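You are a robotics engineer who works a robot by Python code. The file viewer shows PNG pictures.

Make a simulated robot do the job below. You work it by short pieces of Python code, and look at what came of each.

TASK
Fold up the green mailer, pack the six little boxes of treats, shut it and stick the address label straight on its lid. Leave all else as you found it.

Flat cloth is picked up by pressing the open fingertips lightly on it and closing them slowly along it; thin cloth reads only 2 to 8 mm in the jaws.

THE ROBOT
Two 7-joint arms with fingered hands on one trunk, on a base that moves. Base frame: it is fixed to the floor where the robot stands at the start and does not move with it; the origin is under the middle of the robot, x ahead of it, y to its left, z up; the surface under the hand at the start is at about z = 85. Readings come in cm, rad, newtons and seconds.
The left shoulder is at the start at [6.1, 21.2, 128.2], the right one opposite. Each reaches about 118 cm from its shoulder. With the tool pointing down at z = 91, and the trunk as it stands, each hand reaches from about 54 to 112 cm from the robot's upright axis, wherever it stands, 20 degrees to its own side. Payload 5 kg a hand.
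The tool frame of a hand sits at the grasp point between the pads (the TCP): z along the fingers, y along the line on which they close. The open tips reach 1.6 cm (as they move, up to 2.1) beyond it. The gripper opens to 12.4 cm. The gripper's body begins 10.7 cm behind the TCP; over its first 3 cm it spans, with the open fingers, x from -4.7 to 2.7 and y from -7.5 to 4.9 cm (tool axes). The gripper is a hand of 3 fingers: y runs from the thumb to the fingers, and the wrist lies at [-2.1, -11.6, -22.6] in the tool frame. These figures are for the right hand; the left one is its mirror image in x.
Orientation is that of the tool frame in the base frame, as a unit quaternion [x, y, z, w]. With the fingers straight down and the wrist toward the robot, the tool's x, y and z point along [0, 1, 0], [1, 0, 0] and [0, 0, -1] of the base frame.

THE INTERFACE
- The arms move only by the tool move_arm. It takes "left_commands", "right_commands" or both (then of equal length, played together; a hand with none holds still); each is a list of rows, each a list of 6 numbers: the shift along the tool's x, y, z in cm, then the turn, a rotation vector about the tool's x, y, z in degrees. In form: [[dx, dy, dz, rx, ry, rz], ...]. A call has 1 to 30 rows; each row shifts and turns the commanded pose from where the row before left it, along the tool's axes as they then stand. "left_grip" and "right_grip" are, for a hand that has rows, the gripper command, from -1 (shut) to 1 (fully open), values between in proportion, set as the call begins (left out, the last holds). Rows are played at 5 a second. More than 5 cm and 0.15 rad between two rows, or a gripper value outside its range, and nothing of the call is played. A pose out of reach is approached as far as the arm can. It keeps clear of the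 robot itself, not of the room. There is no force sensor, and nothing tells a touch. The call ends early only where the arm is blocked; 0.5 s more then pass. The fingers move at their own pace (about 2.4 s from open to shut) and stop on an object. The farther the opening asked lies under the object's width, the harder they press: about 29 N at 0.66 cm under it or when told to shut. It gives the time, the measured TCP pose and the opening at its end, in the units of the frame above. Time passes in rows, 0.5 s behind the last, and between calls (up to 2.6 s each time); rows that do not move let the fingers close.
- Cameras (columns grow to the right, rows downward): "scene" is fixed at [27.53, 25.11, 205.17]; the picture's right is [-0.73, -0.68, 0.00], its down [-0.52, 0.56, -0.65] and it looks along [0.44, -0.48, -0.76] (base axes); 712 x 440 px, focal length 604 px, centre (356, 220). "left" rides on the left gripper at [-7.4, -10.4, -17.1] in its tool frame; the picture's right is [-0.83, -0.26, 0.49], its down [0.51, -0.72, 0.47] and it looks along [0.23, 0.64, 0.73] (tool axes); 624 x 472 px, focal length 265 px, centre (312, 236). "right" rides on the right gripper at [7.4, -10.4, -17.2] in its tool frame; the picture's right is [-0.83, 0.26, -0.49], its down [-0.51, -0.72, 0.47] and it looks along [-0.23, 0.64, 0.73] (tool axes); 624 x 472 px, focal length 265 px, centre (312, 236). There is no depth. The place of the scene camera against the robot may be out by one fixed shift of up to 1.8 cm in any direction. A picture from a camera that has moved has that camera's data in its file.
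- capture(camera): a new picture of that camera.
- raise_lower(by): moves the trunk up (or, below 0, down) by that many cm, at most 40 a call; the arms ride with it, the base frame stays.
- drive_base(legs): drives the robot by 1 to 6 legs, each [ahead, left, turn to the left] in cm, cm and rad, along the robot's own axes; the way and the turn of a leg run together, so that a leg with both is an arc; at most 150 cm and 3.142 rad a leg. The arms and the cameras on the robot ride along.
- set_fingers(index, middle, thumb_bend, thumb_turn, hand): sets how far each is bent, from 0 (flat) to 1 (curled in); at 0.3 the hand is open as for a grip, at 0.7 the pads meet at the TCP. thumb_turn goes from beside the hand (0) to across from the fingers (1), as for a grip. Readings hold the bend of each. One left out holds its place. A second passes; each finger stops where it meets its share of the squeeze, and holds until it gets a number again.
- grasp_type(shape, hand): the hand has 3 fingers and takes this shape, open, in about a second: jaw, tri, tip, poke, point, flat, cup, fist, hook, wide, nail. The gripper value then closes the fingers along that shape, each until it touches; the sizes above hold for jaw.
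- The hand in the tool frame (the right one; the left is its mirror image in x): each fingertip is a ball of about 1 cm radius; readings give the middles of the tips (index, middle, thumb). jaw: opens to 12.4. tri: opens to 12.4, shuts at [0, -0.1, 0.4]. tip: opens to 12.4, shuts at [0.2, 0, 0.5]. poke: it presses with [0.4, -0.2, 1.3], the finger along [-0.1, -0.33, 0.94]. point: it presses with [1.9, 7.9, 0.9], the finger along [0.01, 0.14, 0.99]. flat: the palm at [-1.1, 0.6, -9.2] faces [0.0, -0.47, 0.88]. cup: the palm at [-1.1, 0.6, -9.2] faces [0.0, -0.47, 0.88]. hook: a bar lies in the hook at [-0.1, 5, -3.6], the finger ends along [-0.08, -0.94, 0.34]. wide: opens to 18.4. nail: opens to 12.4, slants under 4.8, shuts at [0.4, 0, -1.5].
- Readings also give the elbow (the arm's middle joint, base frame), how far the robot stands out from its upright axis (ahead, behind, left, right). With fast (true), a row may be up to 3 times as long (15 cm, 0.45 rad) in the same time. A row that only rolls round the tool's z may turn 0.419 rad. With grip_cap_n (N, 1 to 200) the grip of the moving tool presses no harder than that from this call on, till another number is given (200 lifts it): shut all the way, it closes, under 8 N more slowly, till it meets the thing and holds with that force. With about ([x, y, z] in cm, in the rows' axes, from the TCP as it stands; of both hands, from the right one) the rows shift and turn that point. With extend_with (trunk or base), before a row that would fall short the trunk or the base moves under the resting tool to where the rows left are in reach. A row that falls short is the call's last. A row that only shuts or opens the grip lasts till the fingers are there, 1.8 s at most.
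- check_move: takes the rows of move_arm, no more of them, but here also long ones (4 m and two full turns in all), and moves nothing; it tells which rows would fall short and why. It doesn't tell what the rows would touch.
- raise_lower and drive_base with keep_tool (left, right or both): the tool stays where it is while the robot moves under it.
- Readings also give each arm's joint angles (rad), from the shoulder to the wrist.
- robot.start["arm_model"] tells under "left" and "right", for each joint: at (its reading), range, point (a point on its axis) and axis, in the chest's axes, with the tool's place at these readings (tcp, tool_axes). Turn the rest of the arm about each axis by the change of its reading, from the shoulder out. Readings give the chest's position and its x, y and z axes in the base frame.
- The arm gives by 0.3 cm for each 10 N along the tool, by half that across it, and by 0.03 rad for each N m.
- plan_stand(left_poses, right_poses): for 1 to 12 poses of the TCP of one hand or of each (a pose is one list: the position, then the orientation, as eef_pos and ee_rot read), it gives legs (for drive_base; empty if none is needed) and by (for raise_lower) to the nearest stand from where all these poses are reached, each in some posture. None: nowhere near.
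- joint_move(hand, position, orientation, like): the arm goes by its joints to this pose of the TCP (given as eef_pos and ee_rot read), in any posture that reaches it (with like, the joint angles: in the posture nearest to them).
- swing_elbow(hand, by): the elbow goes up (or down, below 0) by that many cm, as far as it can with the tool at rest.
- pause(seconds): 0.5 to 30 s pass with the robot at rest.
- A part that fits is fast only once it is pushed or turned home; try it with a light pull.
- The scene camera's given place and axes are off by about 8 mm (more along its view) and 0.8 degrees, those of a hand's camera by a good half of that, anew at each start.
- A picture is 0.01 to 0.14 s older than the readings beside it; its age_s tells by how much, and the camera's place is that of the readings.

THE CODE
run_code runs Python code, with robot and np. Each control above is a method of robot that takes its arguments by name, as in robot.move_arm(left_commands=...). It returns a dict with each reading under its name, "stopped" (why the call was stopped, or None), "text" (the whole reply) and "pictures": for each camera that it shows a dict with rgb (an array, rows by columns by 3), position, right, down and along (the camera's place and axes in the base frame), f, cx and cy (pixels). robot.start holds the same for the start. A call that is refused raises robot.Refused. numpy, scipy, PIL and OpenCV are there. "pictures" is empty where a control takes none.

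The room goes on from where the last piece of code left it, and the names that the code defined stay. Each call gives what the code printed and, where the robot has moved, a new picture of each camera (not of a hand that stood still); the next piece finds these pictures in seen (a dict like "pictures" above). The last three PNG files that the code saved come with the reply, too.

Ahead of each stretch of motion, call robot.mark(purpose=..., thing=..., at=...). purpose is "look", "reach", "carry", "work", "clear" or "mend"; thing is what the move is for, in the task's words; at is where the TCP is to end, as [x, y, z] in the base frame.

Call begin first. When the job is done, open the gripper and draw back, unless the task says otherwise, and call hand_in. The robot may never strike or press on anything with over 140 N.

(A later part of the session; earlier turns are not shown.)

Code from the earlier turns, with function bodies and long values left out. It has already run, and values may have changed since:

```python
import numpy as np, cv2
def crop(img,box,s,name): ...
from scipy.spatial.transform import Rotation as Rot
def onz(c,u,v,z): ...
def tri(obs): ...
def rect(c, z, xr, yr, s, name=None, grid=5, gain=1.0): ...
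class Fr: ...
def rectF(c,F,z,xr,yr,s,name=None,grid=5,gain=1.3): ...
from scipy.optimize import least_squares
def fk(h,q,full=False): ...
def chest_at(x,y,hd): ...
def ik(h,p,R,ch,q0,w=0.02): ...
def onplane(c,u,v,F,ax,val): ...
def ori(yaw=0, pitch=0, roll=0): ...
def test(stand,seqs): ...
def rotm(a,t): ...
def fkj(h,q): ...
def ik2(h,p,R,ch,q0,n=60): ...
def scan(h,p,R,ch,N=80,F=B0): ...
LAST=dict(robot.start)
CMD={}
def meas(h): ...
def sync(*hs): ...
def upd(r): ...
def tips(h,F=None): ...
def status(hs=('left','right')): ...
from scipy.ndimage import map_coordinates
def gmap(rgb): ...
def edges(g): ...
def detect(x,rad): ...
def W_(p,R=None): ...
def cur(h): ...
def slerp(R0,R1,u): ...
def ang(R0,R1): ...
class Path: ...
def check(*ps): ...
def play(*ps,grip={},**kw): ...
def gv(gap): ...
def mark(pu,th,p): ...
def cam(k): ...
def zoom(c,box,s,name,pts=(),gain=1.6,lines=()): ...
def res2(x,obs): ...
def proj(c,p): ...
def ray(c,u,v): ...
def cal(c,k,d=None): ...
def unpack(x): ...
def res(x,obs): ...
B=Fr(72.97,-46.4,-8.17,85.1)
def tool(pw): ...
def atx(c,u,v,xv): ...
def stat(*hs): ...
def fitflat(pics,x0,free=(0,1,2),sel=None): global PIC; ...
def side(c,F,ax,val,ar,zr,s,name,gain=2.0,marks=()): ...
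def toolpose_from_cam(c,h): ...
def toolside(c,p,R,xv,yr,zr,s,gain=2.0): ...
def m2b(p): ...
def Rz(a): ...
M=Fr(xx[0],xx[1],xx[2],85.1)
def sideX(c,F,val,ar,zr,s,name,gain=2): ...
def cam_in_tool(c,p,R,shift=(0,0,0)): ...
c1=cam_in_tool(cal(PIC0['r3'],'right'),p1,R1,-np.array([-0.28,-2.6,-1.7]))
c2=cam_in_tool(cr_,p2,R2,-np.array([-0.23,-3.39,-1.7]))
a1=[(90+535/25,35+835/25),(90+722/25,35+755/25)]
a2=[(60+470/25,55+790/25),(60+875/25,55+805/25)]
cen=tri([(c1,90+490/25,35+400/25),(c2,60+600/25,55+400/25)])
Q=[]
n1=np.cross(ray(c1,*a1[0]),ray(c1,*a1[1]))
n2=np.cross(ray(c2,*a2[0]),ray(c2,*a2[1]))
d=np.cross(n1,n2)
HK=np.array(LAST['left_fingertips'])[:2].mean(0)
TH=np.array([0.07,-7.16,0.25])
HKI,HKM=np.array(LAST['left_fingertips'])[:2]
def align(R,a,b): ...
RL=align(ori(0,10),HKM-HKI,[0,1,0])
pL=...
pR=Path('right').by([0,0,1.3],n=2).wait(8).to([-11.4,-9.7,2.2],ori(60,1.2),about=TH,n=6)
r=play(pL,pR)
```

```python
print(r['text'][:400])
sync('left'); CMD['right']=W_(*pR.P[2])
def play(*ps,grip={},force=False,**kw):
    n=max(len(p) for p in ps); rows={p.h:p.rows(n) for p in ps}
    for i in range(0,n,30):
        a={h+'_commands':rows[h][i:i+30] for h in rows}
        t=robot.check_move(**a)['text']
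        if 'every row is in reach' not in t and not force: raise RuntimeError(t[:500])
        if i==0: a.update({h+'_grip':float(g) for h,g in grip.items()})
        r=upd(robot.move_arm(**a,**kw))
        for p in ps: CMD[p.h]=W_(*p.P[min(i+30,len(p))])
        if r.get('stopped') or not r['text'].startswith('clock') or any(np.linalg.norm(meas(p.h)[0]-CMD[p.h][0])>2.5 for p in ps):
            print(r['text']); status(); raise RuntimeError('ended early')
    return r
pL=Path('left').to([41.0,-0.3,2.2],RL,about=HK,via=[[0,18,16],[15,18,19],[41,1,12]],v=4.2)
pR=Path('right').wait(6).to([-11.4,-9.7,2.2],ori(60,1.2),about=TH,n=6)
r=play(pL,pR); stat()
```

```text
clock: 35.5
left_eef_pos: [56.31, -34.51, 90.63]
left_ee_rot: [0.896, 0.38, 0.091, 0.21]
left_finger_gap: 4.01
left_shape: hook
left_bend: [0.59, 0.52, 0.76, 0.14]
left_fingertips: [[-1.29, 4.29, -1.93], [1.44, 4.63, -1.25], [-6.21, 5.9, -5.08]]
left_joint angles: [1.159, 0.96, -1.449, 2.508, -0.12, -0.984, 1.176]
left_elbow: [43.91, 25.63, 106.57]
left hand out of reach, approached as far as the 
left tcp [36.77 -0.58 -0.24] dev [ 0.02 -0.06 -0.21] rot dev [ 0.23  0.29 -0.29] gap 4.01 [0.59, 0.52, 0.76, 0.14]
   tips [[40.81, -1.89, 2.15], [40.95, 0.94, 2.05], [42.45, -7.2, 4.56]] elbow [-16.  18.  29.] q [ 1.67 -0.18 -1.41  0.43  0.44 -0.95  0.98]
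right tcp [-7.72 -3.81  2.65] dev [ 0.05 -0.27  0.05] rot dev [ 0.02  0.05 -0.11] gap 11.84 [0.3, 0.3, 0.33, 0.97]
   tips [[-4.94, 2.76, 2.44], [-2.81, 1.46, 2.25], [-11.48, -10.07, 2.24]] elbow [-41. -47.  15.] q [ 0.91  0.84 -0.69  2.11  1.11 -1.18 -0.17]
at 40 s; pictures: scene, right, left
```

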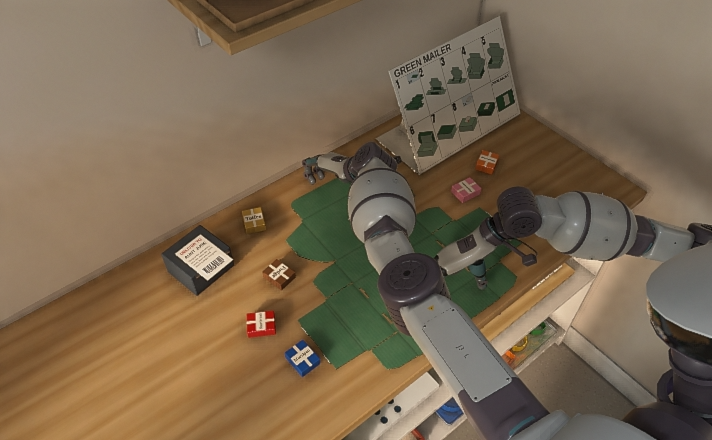

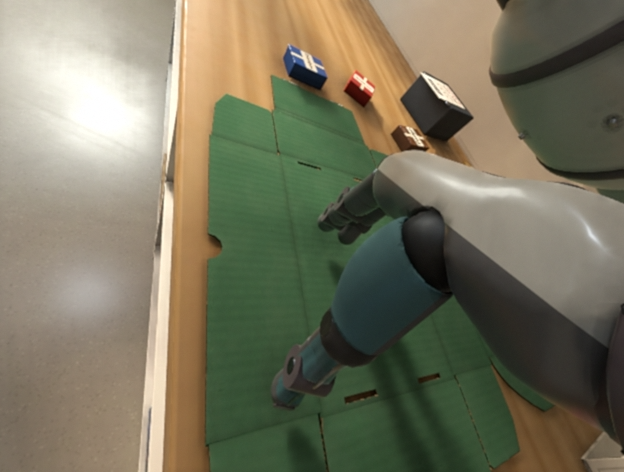

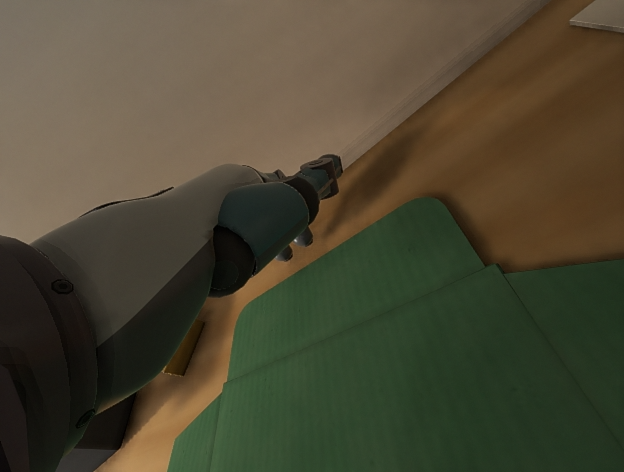

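```python
cl_=cal(seen['left'],'left'); cs_=cal(seen['scene'],'scene')
def mline(pts): return [m2b(p) for p in pts]
zoom(cl_,(200,160,624,440),3.3,'a.png',list(tips('left')),gain=2.2,lines=[mline([[32,11.2,.3],[39.05,11.2,.3],[39.05,-11.2,.3],[32,-11.2,.3],[32,11.2,.3]])])
rectF(cl_,M,0.25,(22,46),(-18,18),36,'b.png',grid=2,gain=2.2)
```

```text
at 40 s; pictures: a.png, b.png
```

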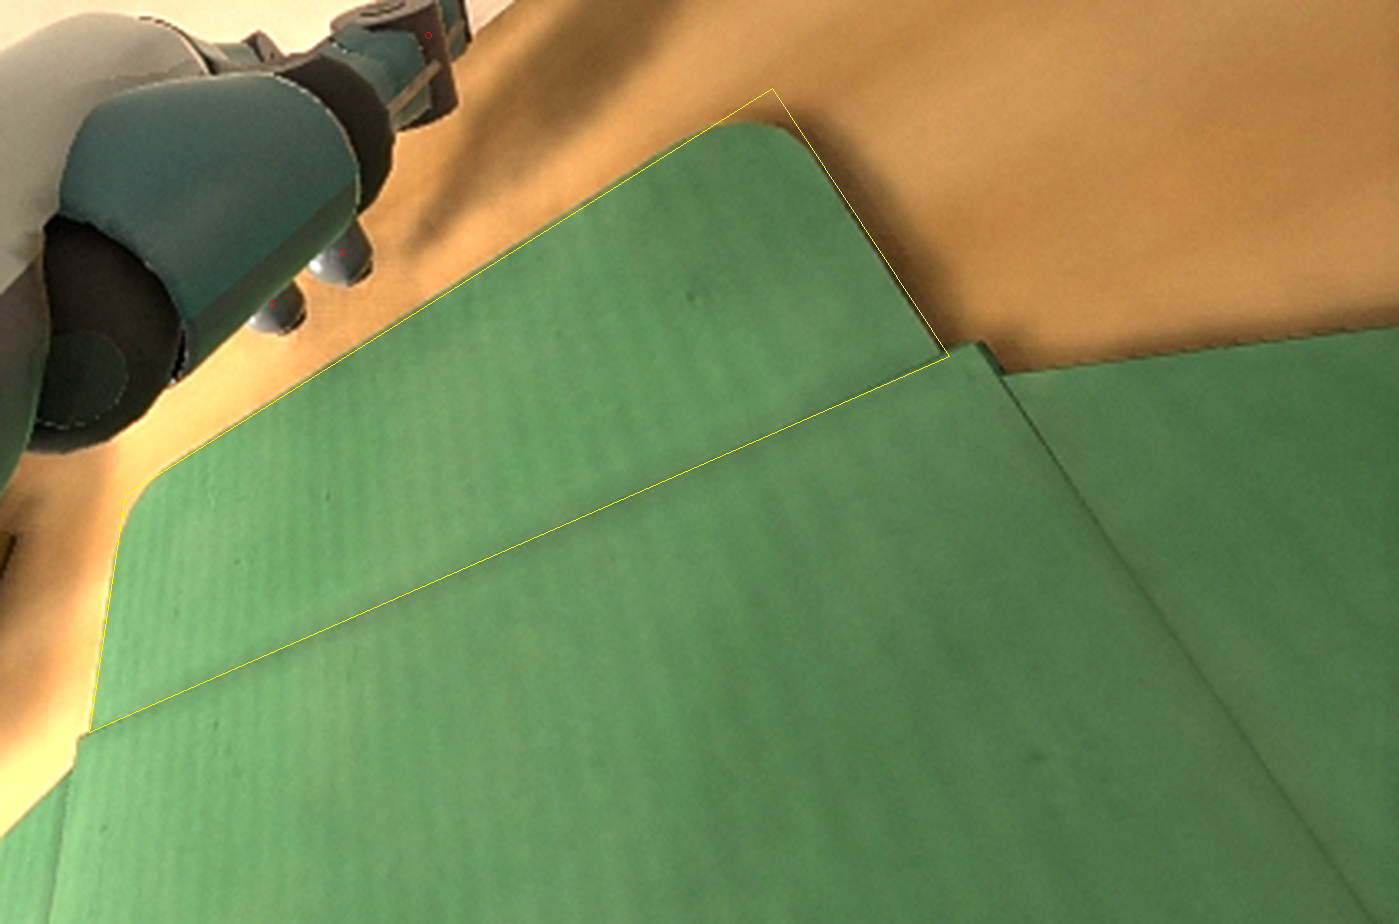

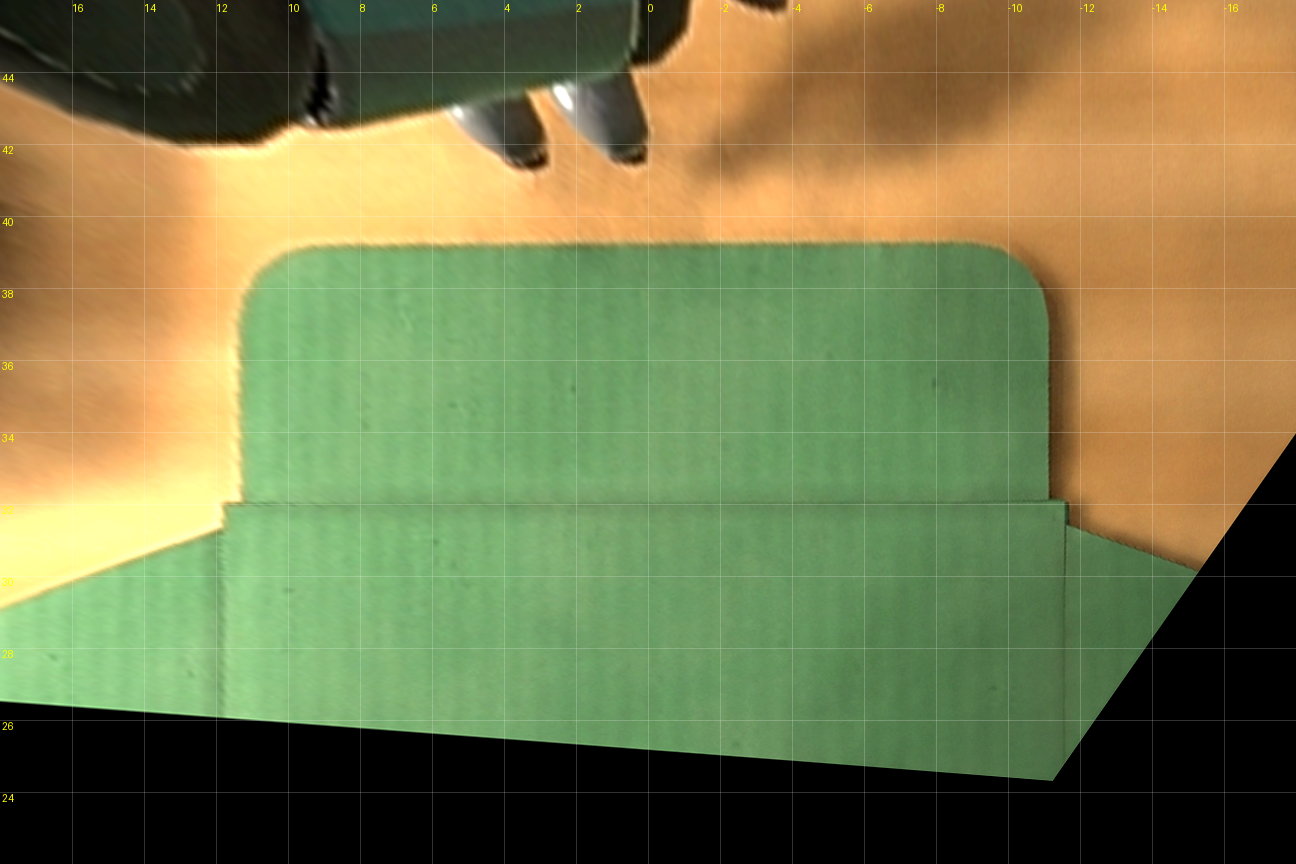

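```python
pL=Path('left').by([-0.3,0,-1.25],n=3).by([-5.1,0,0],n=7)
mark('work','green mailer: slide it over the table edge',pL.P[-1][0])
r=play(pL); stat('left')
pics={k[0]:robot.capture(camera=k)['pictures'][k] for k in('left','right','scene')}
o=B.w([-4.2,0,0]); xx,obs,rr=fitflat(pics,[o[0],o[1],-9.5,85.35]); print(B.l([*xx[:2],85.1]),xx[2]-B.yaw)
```

```text
left tcp [31.41 -0.48 -1.3 ] dev [ 0.07  0.04 -0.02] rot dev [ 0.32  0.04 -0.15] gap 4.01 [0.59, 0.52, 0.76, 0.14]
   tips [[35.45, -1.79, 1.1], [35.62, 1.12, 1.01], [37.08, -7.1, 3.52]] elbow [-15.  27.  27.] q [ 1.62  0.   -1.47  0.85  0.39 -1.14  1.15]
153 [ 68.79 -45.61 -10.21  85.35] 0.49165506890669686
[-4.25  0.19  0.  ] -2.0429282634065355
at 42 s; pictures: scene, left
```

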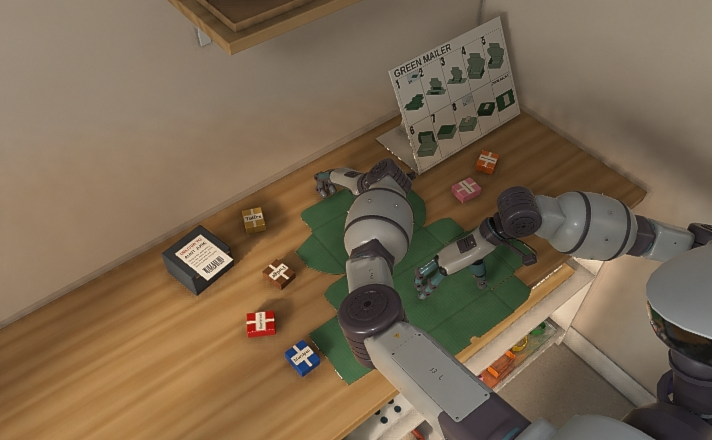

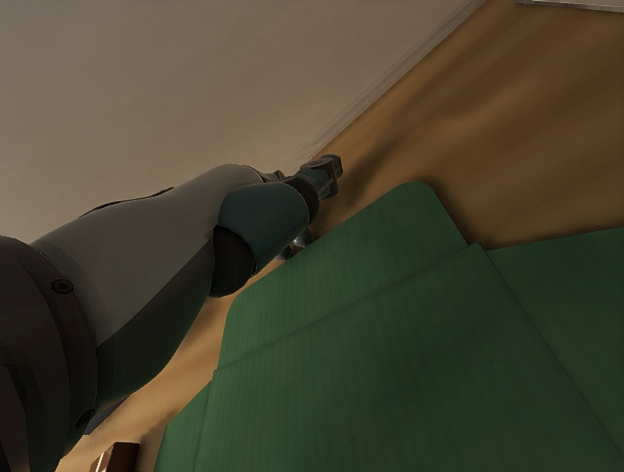

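```python
M=Fr(xx[0],xx[1],xx[2],85.1)
cl2=cal(pics['l'],'left')
zoom(cl2,(255,210,335,280),14,'a.png',list(tips('left')),gain=2.8)
zoom(cl_,(255,210,335,280),14,'b.png',gain=2.4)
rectF(cl2,M,0.25,(22,46),(-18,18),36,'c.png',grid=2,gain=2.2)
```

```text
at 42 s; pictures: a.png, b.png, c.png
```

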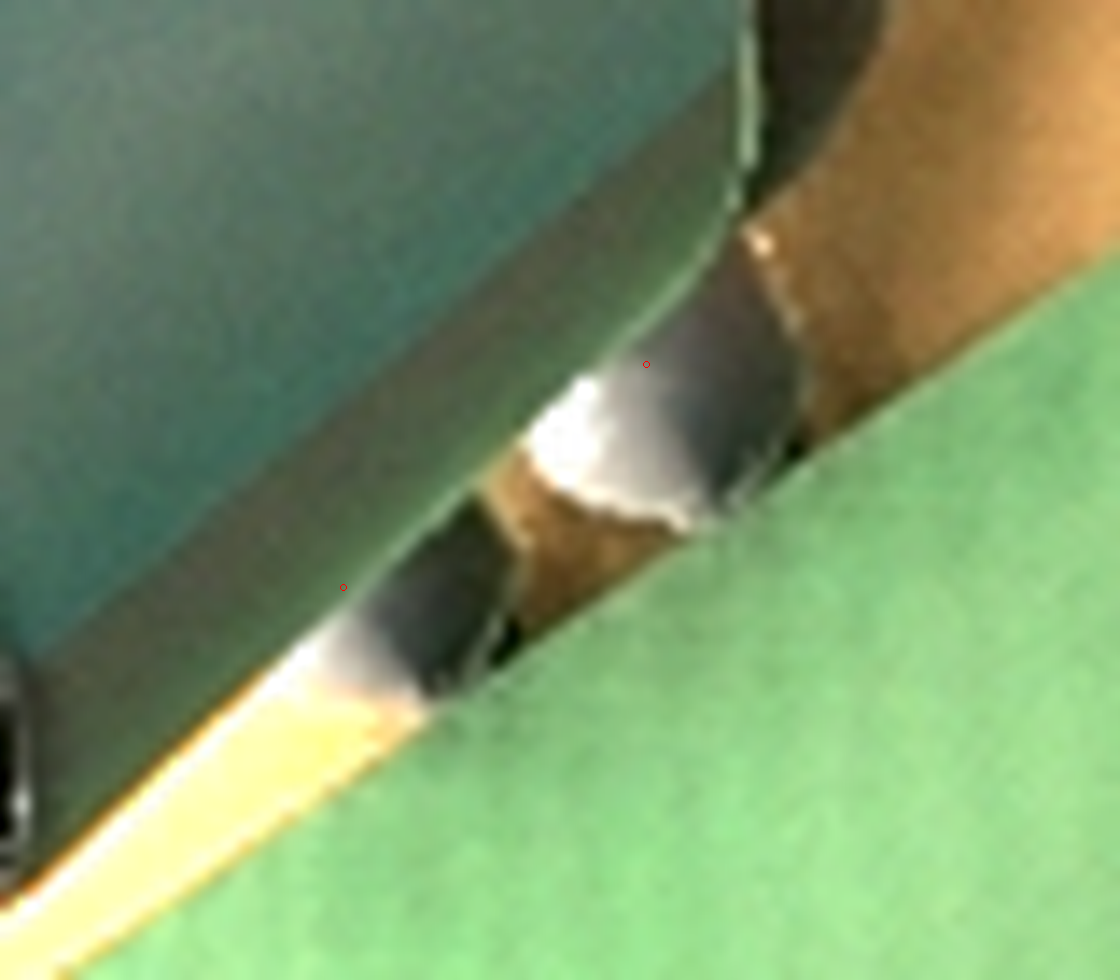

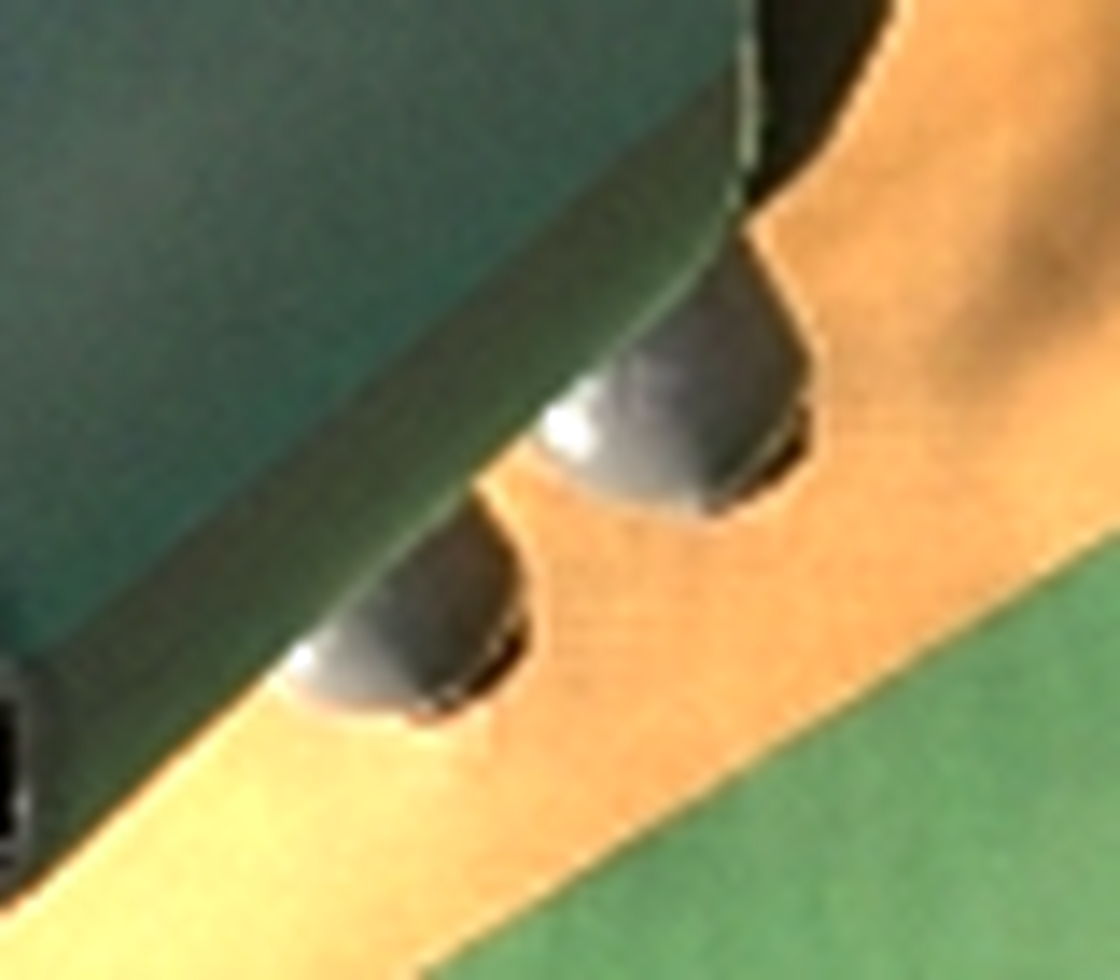

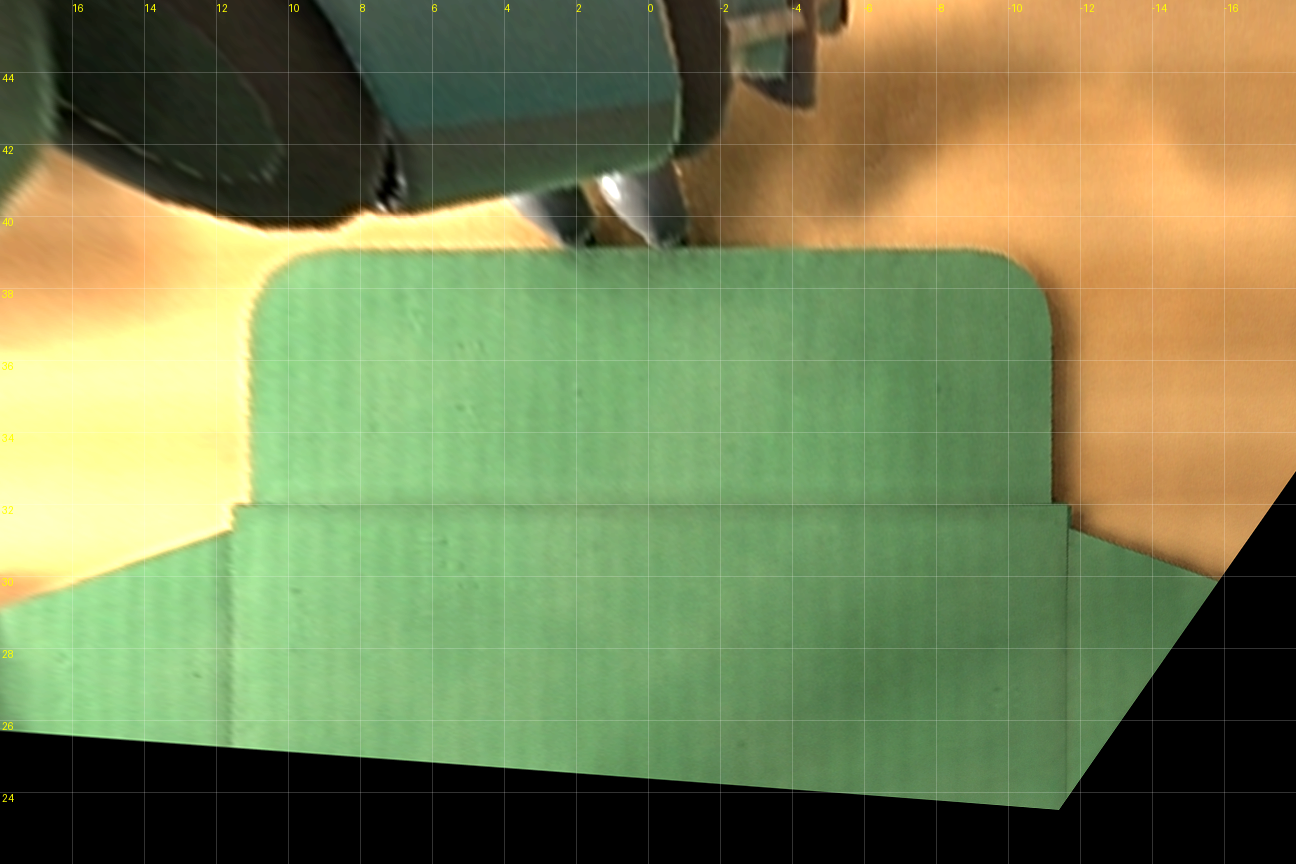

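```python
def drive(leg,**kw):
    a=np.array(LAST['robot x, y, heading']); m0={h:meas(h) for h in CMD}
    r=upd(robot.drive_base(legs=[leg],**kw)); b=np.array(LAST['robot x, y, heading'])
    Rd=Rz(np.degrees(b[2]-a[2]))
    for h in CMD:
        if kw.get('keep_tool') in (h,'both'): continue
        p,R=CMD[h]; CMD[h]=(Rd@(p-[a[0],a[1],0])+[b[0],b[1],0],Rd@R)
    print('robot',B.l([b[0],b[1],85.1]),np.degrees(b[2])-B.yaw); return r
mark('work','green mailer: slide it over the table edge',cur('left')[0]+[-10,0,0])
r=drive([-10.0,0,0]); stat()
pics={k[0]:robot.capture(camera=k)['pictures'][k] for k in('left','right','scene')}
o=B.w([-14.2,0.2,0]); xx,obs,rr=fitflat(pics,[o[0],o[1],-10.2,85.35]); print(B.l([*xx[:2],85.1]),xx[2]-B.yaw)
```

```text
robot [-76.33   8.76   0.  ] 0.20588664768155596
left tcp [21.42 -0.47 -1.25] dev [ 0.31 -0.44  0.03] rot dev [ 0.39  0.13 -0.42] gap 3.99 [0.59, 0.52, 0.76, 0.14]
   tips [[25.4, -1.64, 1.24], [25.55, 1.02, 1.1], [27.11, -7.09, 3.55]] elbow [-25.  26.  27.] q [ 1.62  0.   -1.47  0.85  0.4  -1.14  1.15]
right tcp [-17.77  -3.85   2.51] dev [ 0.21 -0.62 -0.09] rot dev [ 0.02  0.05 -0.29] gap 11.84 [0.3, 0.3, 0.33, 0.97]
   tips [[-15.01, 2.72, 2.3], [-12.88, 1.42, 2.11], [-21.52, -10.12, 2.1]] elbow [-52. -47.  15.] q [ 0.91  0.84 -0.68  2.12  1.11 -1.18 -0.17]
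116 [ 58.74 -43.89 -10.63  85.35] 0.4539391787142813
[-14.44   0.46   0.  ] -2.464678753436674
at 46 s; pictures: scene, right, left
```

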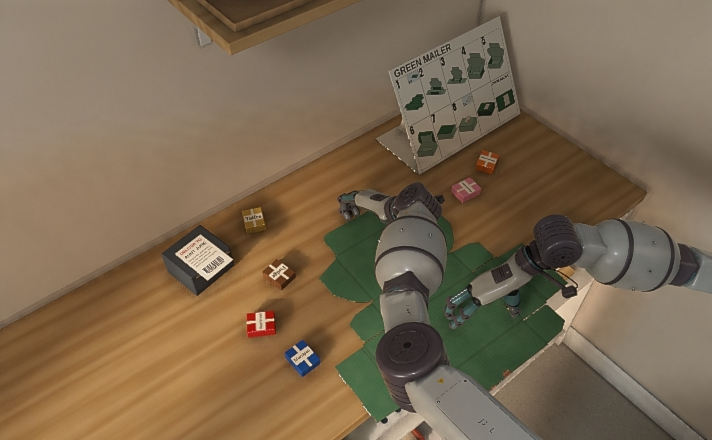

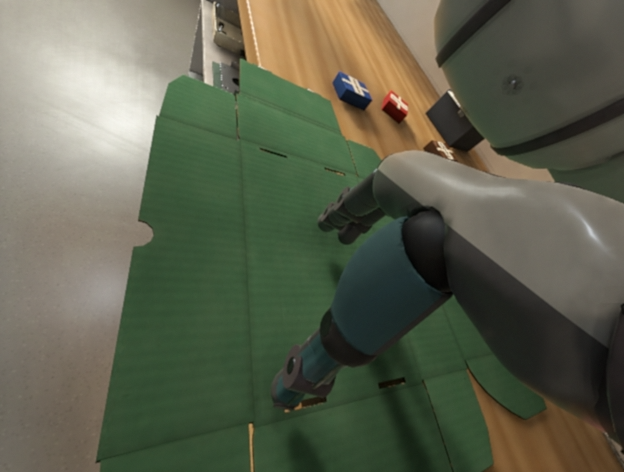

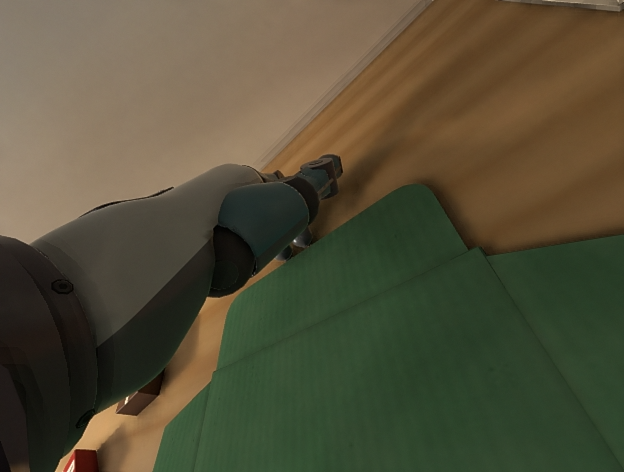

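```python
M=Fr(xx[0],xx[1],xx[2],85.1); sync()
def drive(leg,**kw):
    m0={h:meas(h) for h in CMD}
    r=upd(robot.drive_base(legs=[leg],**kw)); b=np.array(LAST['robot x, y, heading'])
    for h in CMD:
        p0,R0=m0[h]; p1,R1=meas(h); p,R=CMD[h]; Rd=R1@R0.T; Rd=Rz(np.degrees(np.arctan2(Rd[1,0],Rd[0,0])))
        CMD[h]=(np.r_[(p1+Rd@(p-p0))[:2],p[2]],Rd@R)
    print('robot',B.l([b[0],b[1],85.1]),np.degrees(b[2])-B.yaw); return r
def turn(path,c,axis,deg,n):
    p0,R0=path.P[-1]; c=np.array(c,float); axis=np.array(axis,float)/np.linalg.norm(axis)
    for i in range(1,n+1):
        Q=rotm(axis,np.radians(deg*i/n)); path.P.append((c+Q@(p0-c),Q@R0))
    return path
EDGE=[-17.7,0,0]
pR=Path('right').by([0,0,-1.3],n=3); RHOLD=pR.P[-1]
turn(pR,EDGE,[0,1,0],-6,3)
pL=Path('left').to([26.6,-0.3,1.7],ori(-2,0,3),about=HK,n=3)
mark('work','green mailer: rock it to raise the lid',pR.P[-1][0])
r=play(pL,pR); stat()
cl_=cam('left'); cs_=cam('scene'); cr_=cam('right')
```

```text
left tcp [21.93 -0.4   0.24] dev [-0.08 -0.21 -0.04] rot dev [ 0.01  0.03 -0.22] gap 3.98 [0.59, 0.52, 0.76, 0.14]
   tips [[26.13, -1.8, 2.19], [26.51, 0.69, 1.53], [27.58, -7.09, 4.98]] elbow [-24.  28.  28.] q [ 1.64  0.03 -1.34  0.78  0.68 -1.04  0.83]
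right tcp [-17.95  -3.64   1.36] dev [-0.05  0.22  0.16] rot dev [-0.42  0.24  0.1 ] gap 11.59 [0.3, 0.3, 0.35, 0.97]
   tips [[-15.18, 2.94, 1.38], [-13.03, 1.88, 1.61], [-21.47, -9.92, 0.84]] elbow [-54. -47.  15.] q [ 0.85  0.86 -0.68  2.16  1.   -1.1  -0.18]
at 50 s; pictures: scene, right, left
```

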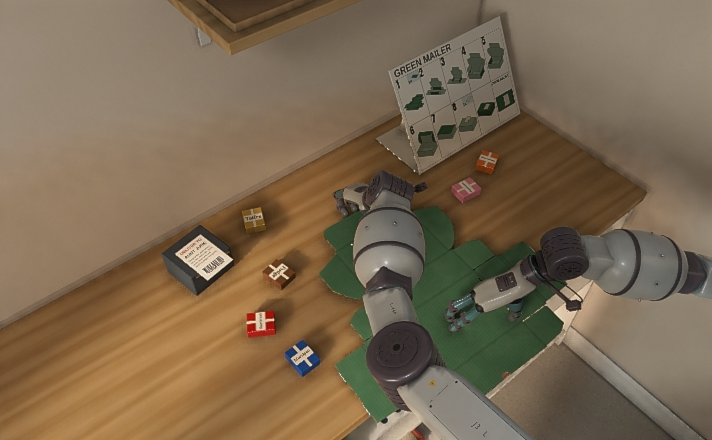

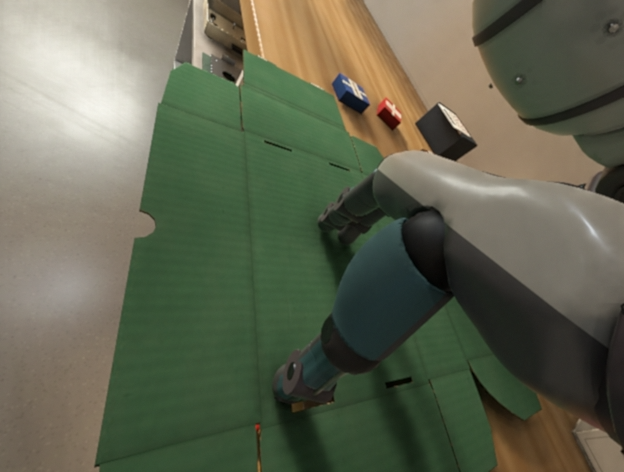

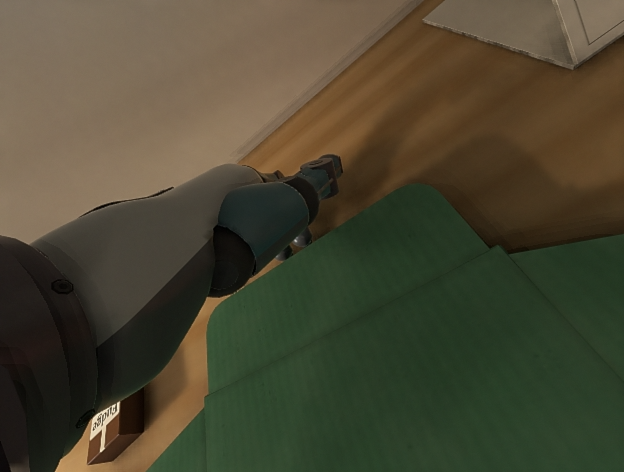

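```python
# hinged model, flat coordinates (mid-plane z=0)
PAN={'base':(None,None,None,[(-8.15,-12.75),(8.15,-12.75),(8.15,12.75),(-8.15,12.75)]),
 'front':('base',(-8.15,0),(0,1),[(-8.15,-12.5),(-15.9,-12.5),(-15.9,-1.1),(-14.9,-.5),(-14.9,.5),(-15.9,1.1),(-15.9,12.5),(-8.15,12.5)]),
 'back':('base',(8.15,0),(0,-1),[(8.15,-12.5),(16.05,-12.5),(16.05,12.5),(8.15,12.5)]),
 'lid':('back',(16.05,0),(0,-1),[(16.05,-11.7),(32,-11.7),(32,11.7),(16.05,11.7)]),
 'tuck':('lid',(32,0),(0,-1),[(32,-11.2),(37.3,-11.2),(38.55,-10.65),(39.1,-9.4),(39.1,9.4),(38.55,10.65),(37.3,11.2),(32,11.2)])}
for s,n in((1,'L'),(-1,'R')):
    PAN['flap'+n]=('lid',(0,s*11.7),(s,0),[(16.2,s*11.7),(17,s*13.8),(19.4,s*16.4),(22.9,s*18.55),(28.9,s*18.55),(31.4,s*11.7)])
    PAN['earF'+n]=('front',(0,s*12.5),(s,0),[(-8.4,s*12.5),(-8.4,s*20.2),(-14.2,s*20.2),(-15.35,s*17.8),(-15.7,s*12.5)])
    PAN['earB'+n]=('back',(0,s*12.5),(s,0),[(8.4,s*12.5),(8.4,s*20.2),(14.2,s*20.2),(15.35,s*17.8),(15.7,s*12.5)])
    PAN['side'+n]=('base',(0,s*12.75),(s,0),[(-8.15,s*12.75),(-8.15,s*20.6),(8.15,s*20.6),(8.15,s*12.75)])
    PAN['spine'+n]=('side'+n,(0,s*20.6),(s,0),[(-7.85,s*20.6),(-7.85,s*21.35),(7.85,s*21.35),(7.85,s*20.6)])
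    PAN['inner'+n]=('spine'+n,(0,s*21.35),(s,0),[(-7.8,s*21.35),(-7.55,s*28.95),(7.55,s*28.95),(7.8,s*21.35)])
S_={k:0. for k in PAN if k!='base'}
def setpose(st,F): 
    o=B.l(F.o); st.update(x=o[0],y=o[1],z=0.1,yaw=F.yaw-B.yaw,tilt=0.,rollx=0.)
setpose(S_,M)
def frames(st):
    R=Rz(st['yaw'])@rotm([0,-1,0],np.radians(st['tilt']))@rotm([1,0,0],np.radians(st['rollx']))
    T={'base':(R,np.array([st['x'],st['y'],st['z']]))}
    for k,(par,h,a,_) in PAN.items():
        if par is None: continue
        Rp,tp=T[par]; h=np.r_[h,0]; Q=rotm(np.r_[a,0],np.radians(st[k])); T[k]=(Rp@Q,Rp@(h-Q@h)+tp)
    return T
def pt(st,k,p,T=None):
    R,t=(T or frames(st))[k]; p=np.array(p,float)
    if p.shape[-1]==2: p=np.concatenate([p,np.zeros(p.shape[:-1]+(1,))],-1)
    return p@R.T+t
def wire(st):
    T=frames(st); out=[]
    for k in PAN:
        q=pt(st,k,PAN[k][3]+PAN[k][3][:1],T); out+=[[a,b] for a,b in zip(q[:-1],q[1:])]
    return out
def show(c,st,name,box=None,s=2,gain=1.7,pts=()):
    zoom(c,box or (0,0,c['rgb'].shape[1],c['rgb'].shape[0]),s,name,pts,gain,wire(st) if st else ())
SAMP=[]
for k in PAN:
    poly=np.array(PAN[k][3]); cen=poly.mean(0)
    for a,b in zip(poly,np.roll(poly,-1,0)):
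        L=np.linalg.norm(b-a)
        if L<3 or (k.startswith('flap') and L<5): continue
        t=(b-a)/L; n=np.array([t[1],-t[0]]); n*=np.sign(n@((a+b)/2-cen))
        for u in np.linspace(.6,L-.6,max(2,int(L/1.2))): SAMP.append((k,np.r_[a+u*t,0],np.r_[t,0],np.r_[n,0]))
def samp_world(st):
    T=frames(st); P_=np.array([T[k][0]@p+T[k][1] for k,p,t,n in SAMP]); return B.w(P_),T
def fit(st,cams,free,man=(),rads=(8,5,3),prior=30.,verbose=True):
    # silhouette of the green board + hand-picked points (cam, panel, (x,y), (u,v))
    st=dict(st); st0=dict(st); G_=[gmap(c['rgb']) for c in cams]; V_=[c['rgb'].astype(float).sum(-1) for c in cams]
    for rad in rads:
        Pw,T=samp_world(st); obs=[]
        for ci,c in enumerate(cams):
            if rad==0: break
            h,w=G_[ci].shape; U=proj(c,Pw)
            for i,(k,p,t,n) in enumerate(SAMP):
                u=U[i]
                if (Pw[i]-c['position'])@c['along']<3 or not(rad<u[0]<w-rad and rad<u[1]<h-rad): continue
                Rw=B.R@T[k][0]; tt=proj(c,Pw[i]+.05*Rw@t)-u; tt/=np.linalg.norm(tt); nn=np.array([tt[1],-tt[0]]); d=nn@(proj(c,Pw[i]+.5*Rw@n)-u)
                if abs(d)<0.4: continue
                nn*=np.sign(d); s=np.arange(-rad,rad+.01,.25); q=u+s[:,None]*nn
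                v=map_coordinates(G_[ci],[q[:,1]-.5,q[:,0]-.5],order=1)
                if v[0]<0.07 or v[-1]>-0.015: continue
                th=(v[0]+v[-1])/2; j=np.where((v[:-1]>=th)&(v[1:]<th))[0]
                if len(j)!=1: continue
                j=j[0]; obs.append((ci,i,u+(s[j]+.25*(v[j]-th)/(v[j]-v[j+1]))*nn,nn))
        def f(v):
            s2=dict(st); s2.update(zip(free,v)); Pw,T=samp_world(s2); U=[proj(c,Pw) for c in cams]
            r=[(U[ci][i]-u)@nn for ci,i,u,nn in obs]
            for c,k,p,uv in man: r+=list(2*(proj(c,B.w(pt(s2,k,p,T)))-uv))
            return np.r_[r,[(s2[k]-st0[k])/(prior if k not in'xyz' else 3) for k in free]]
        R_=least_squares(f,[st[k] for k in free],loss='soft_l1',f_scale=0.8); st.update(zip(free,R_.x))
    if verbose:
        sd=np.sqrt(np.diag(np.linalg.inv(R_.jac.T@R_.jac+1e-9*np.eye(len(free)))))
        print(len(obs),'pts, med res %.2f;'%np.median(np.abs(R_.fun)),', '.join('%s %.2f(%.1f)'%(k,st[k],e) for k,e in zip(free,sd)))
    return st
st=dict(S_); st.update(tilt=5,z=0.4,back=-2)
st=fit(st,[cl_,cr_,cs_],['x','y','z','yaw','tilt','back','lid','tuck','front'],man=[(cl_,'lid',(32,-11.7),(499,246)),(cl_,'lid',(32,11.7),(205,397))],rads=(0,10,6,3))
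print('far edge',pt(st,'tuck',(39.1,0)),'lid crease',pt(st,'lid',(16.05,0)))
show(cl_,st,'a.png'); show(cr_,st,'b.png'); show(cs_,st,'c.png',(300,180,600,440),4)
```

```text
196 pts, med res 0.25; x -14.49(0.0), y 0.64(0.0), z 0.73(0.0), yaw -2.61(0.1), tilt 4.82(0.3), back -2.35(0.9), lid -0.58(1.0), tuck 1.53(0.7), front 0.61(1.5)
far edge [24.51 -1.14  2.7 ] lid crease [ 1.51 -0.09  1.75]
at 50 s; pictures: a.png, b.png, c.png
```

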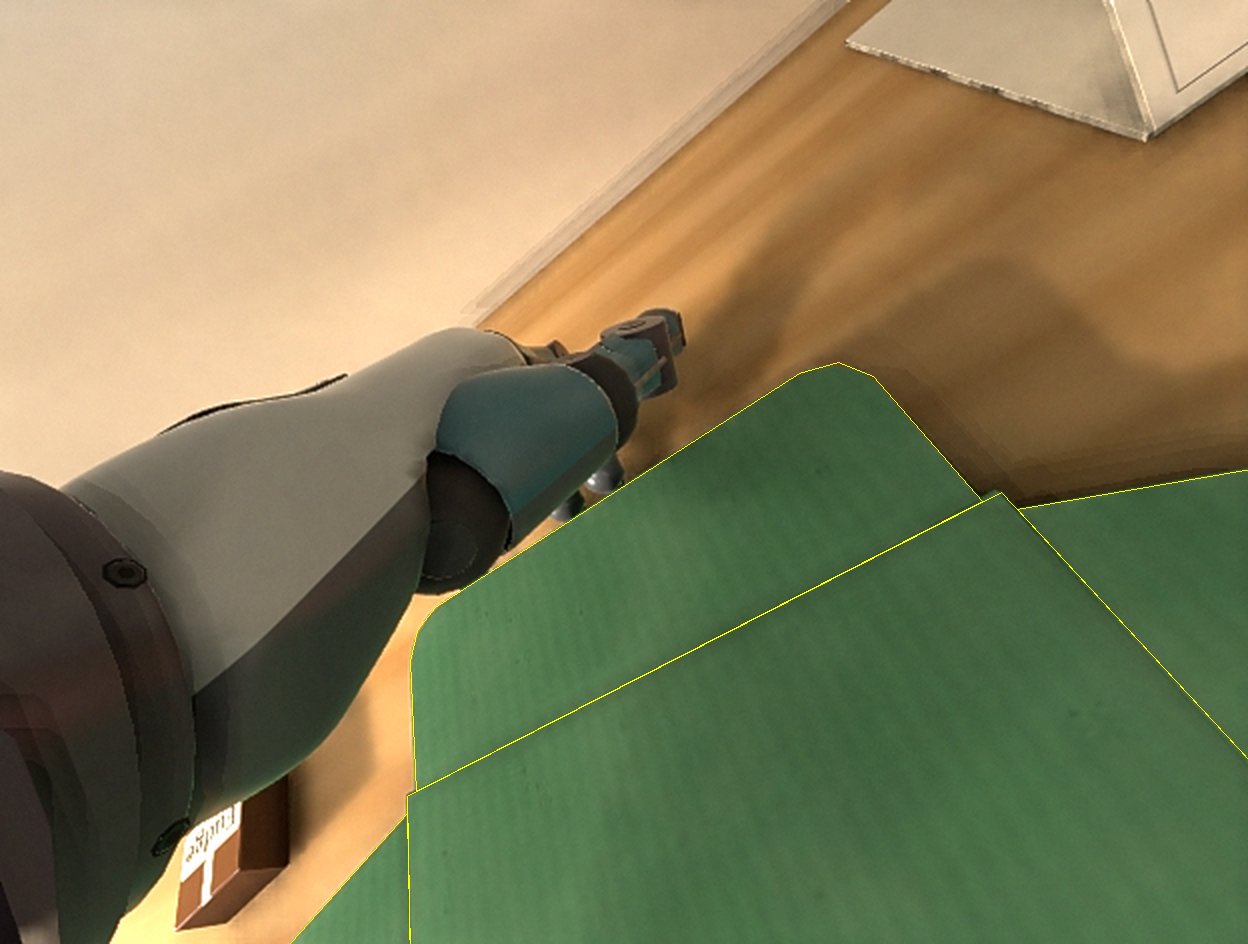

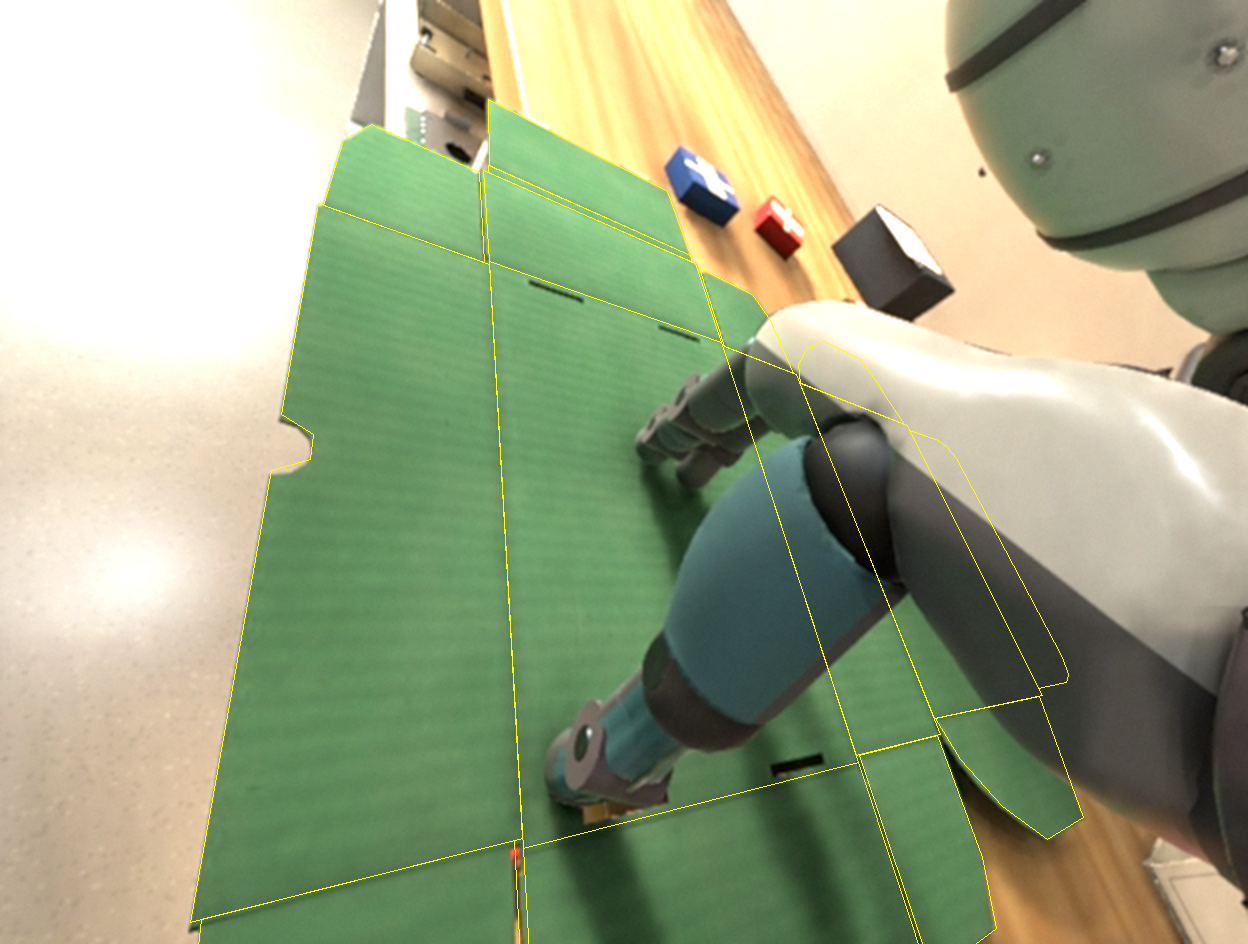

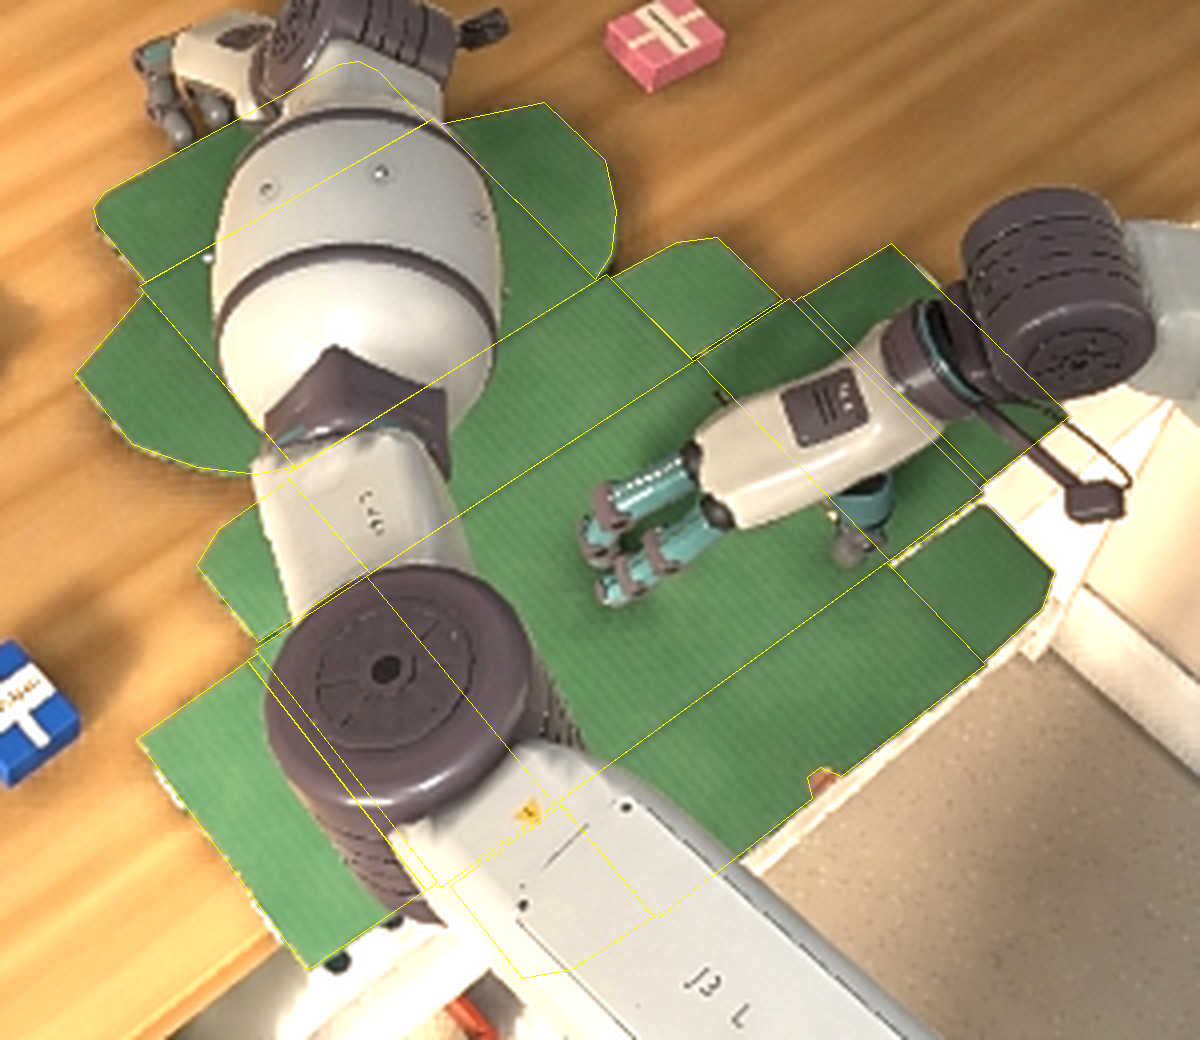

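```python
S_=st
mark('work','back wall and lid of the green mailer',cur('left')[0])
upd(robot.set_fingers(thumb_bend=0.25,hand='left')); print(LAST['left_fingertips'],LAST['left_bend'])
pR=turn(Path('right'),EDGE,[0,1,0],-3,2)
r=play(pR); stat()
cl_=cam('left'); cs_=cam('scene'); cr_=cam('right')
st=dict(S_); st.update(tilt=7.8,z=0.9)
st=fit(st,[cl_,cr_,cs_],['x','y','z','yaw','tilt','back','lid','tuck','front'],rads=(14,8,5,3))
print('far edge',pt(st,'tuck',(39.1,0)),'lid crease',pt(st,'lid',(16.05,0)))
show(cl_,st,'a.png')
```

```text
[[-1.13, 4.25, -2.01], [1.33, 4.53, -1.22], [-11.81, -0.39, -6.04]] [0.59, 0.52, 0.34, 0.13]
left tcp [21.89 -0.39  0.21] dev [-0.12 -0.21 -0.07] rot dev [-0.07 -0.06 -0.06] gap 14.49 [0.59, 0.52, 0.33, 0.13]
   tips [[26.09, -1.78, 2.16], [26.46, 0.71, 1.5], [16.39, -13.42, 7.35]] elbow [-24.  28.  28.] q [ 1.64  0.03 -1.34  0.78  0.68 -1.04  0.83]
right tcp [-18.08  -3.7    1.66] dev [-0.12  0.16  0.48] rot dev [-0.33 -0.04 -0.12] gap 11.2 [0.3, 0.3, 0.38, 0.97]
   tips [[-15.3, 2.87, 1.85], [-13.18, 1.68, 2.23], [-21.48, -9.6, 0.8]] elbow [-54. -48.  14.] q [ 0.82  0.87 -0.68  2.18  0.95 -1.06 -0.18]
176 pts, med res 0.36; x -14.62(0.0), y 0.73(0.0), z 0.85(0.0), yaw -2.61(0.1), tilt 9.03(0.4), back -4.02(1.0), lid 0.81(0.9), tuck 0.28(0.8), front 2.62(1.8)
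far edge [24.19 -1.04  5.19] lid crease [1.28 0.   2.82]
at 55 s; pictures: scene, left, a.png
```

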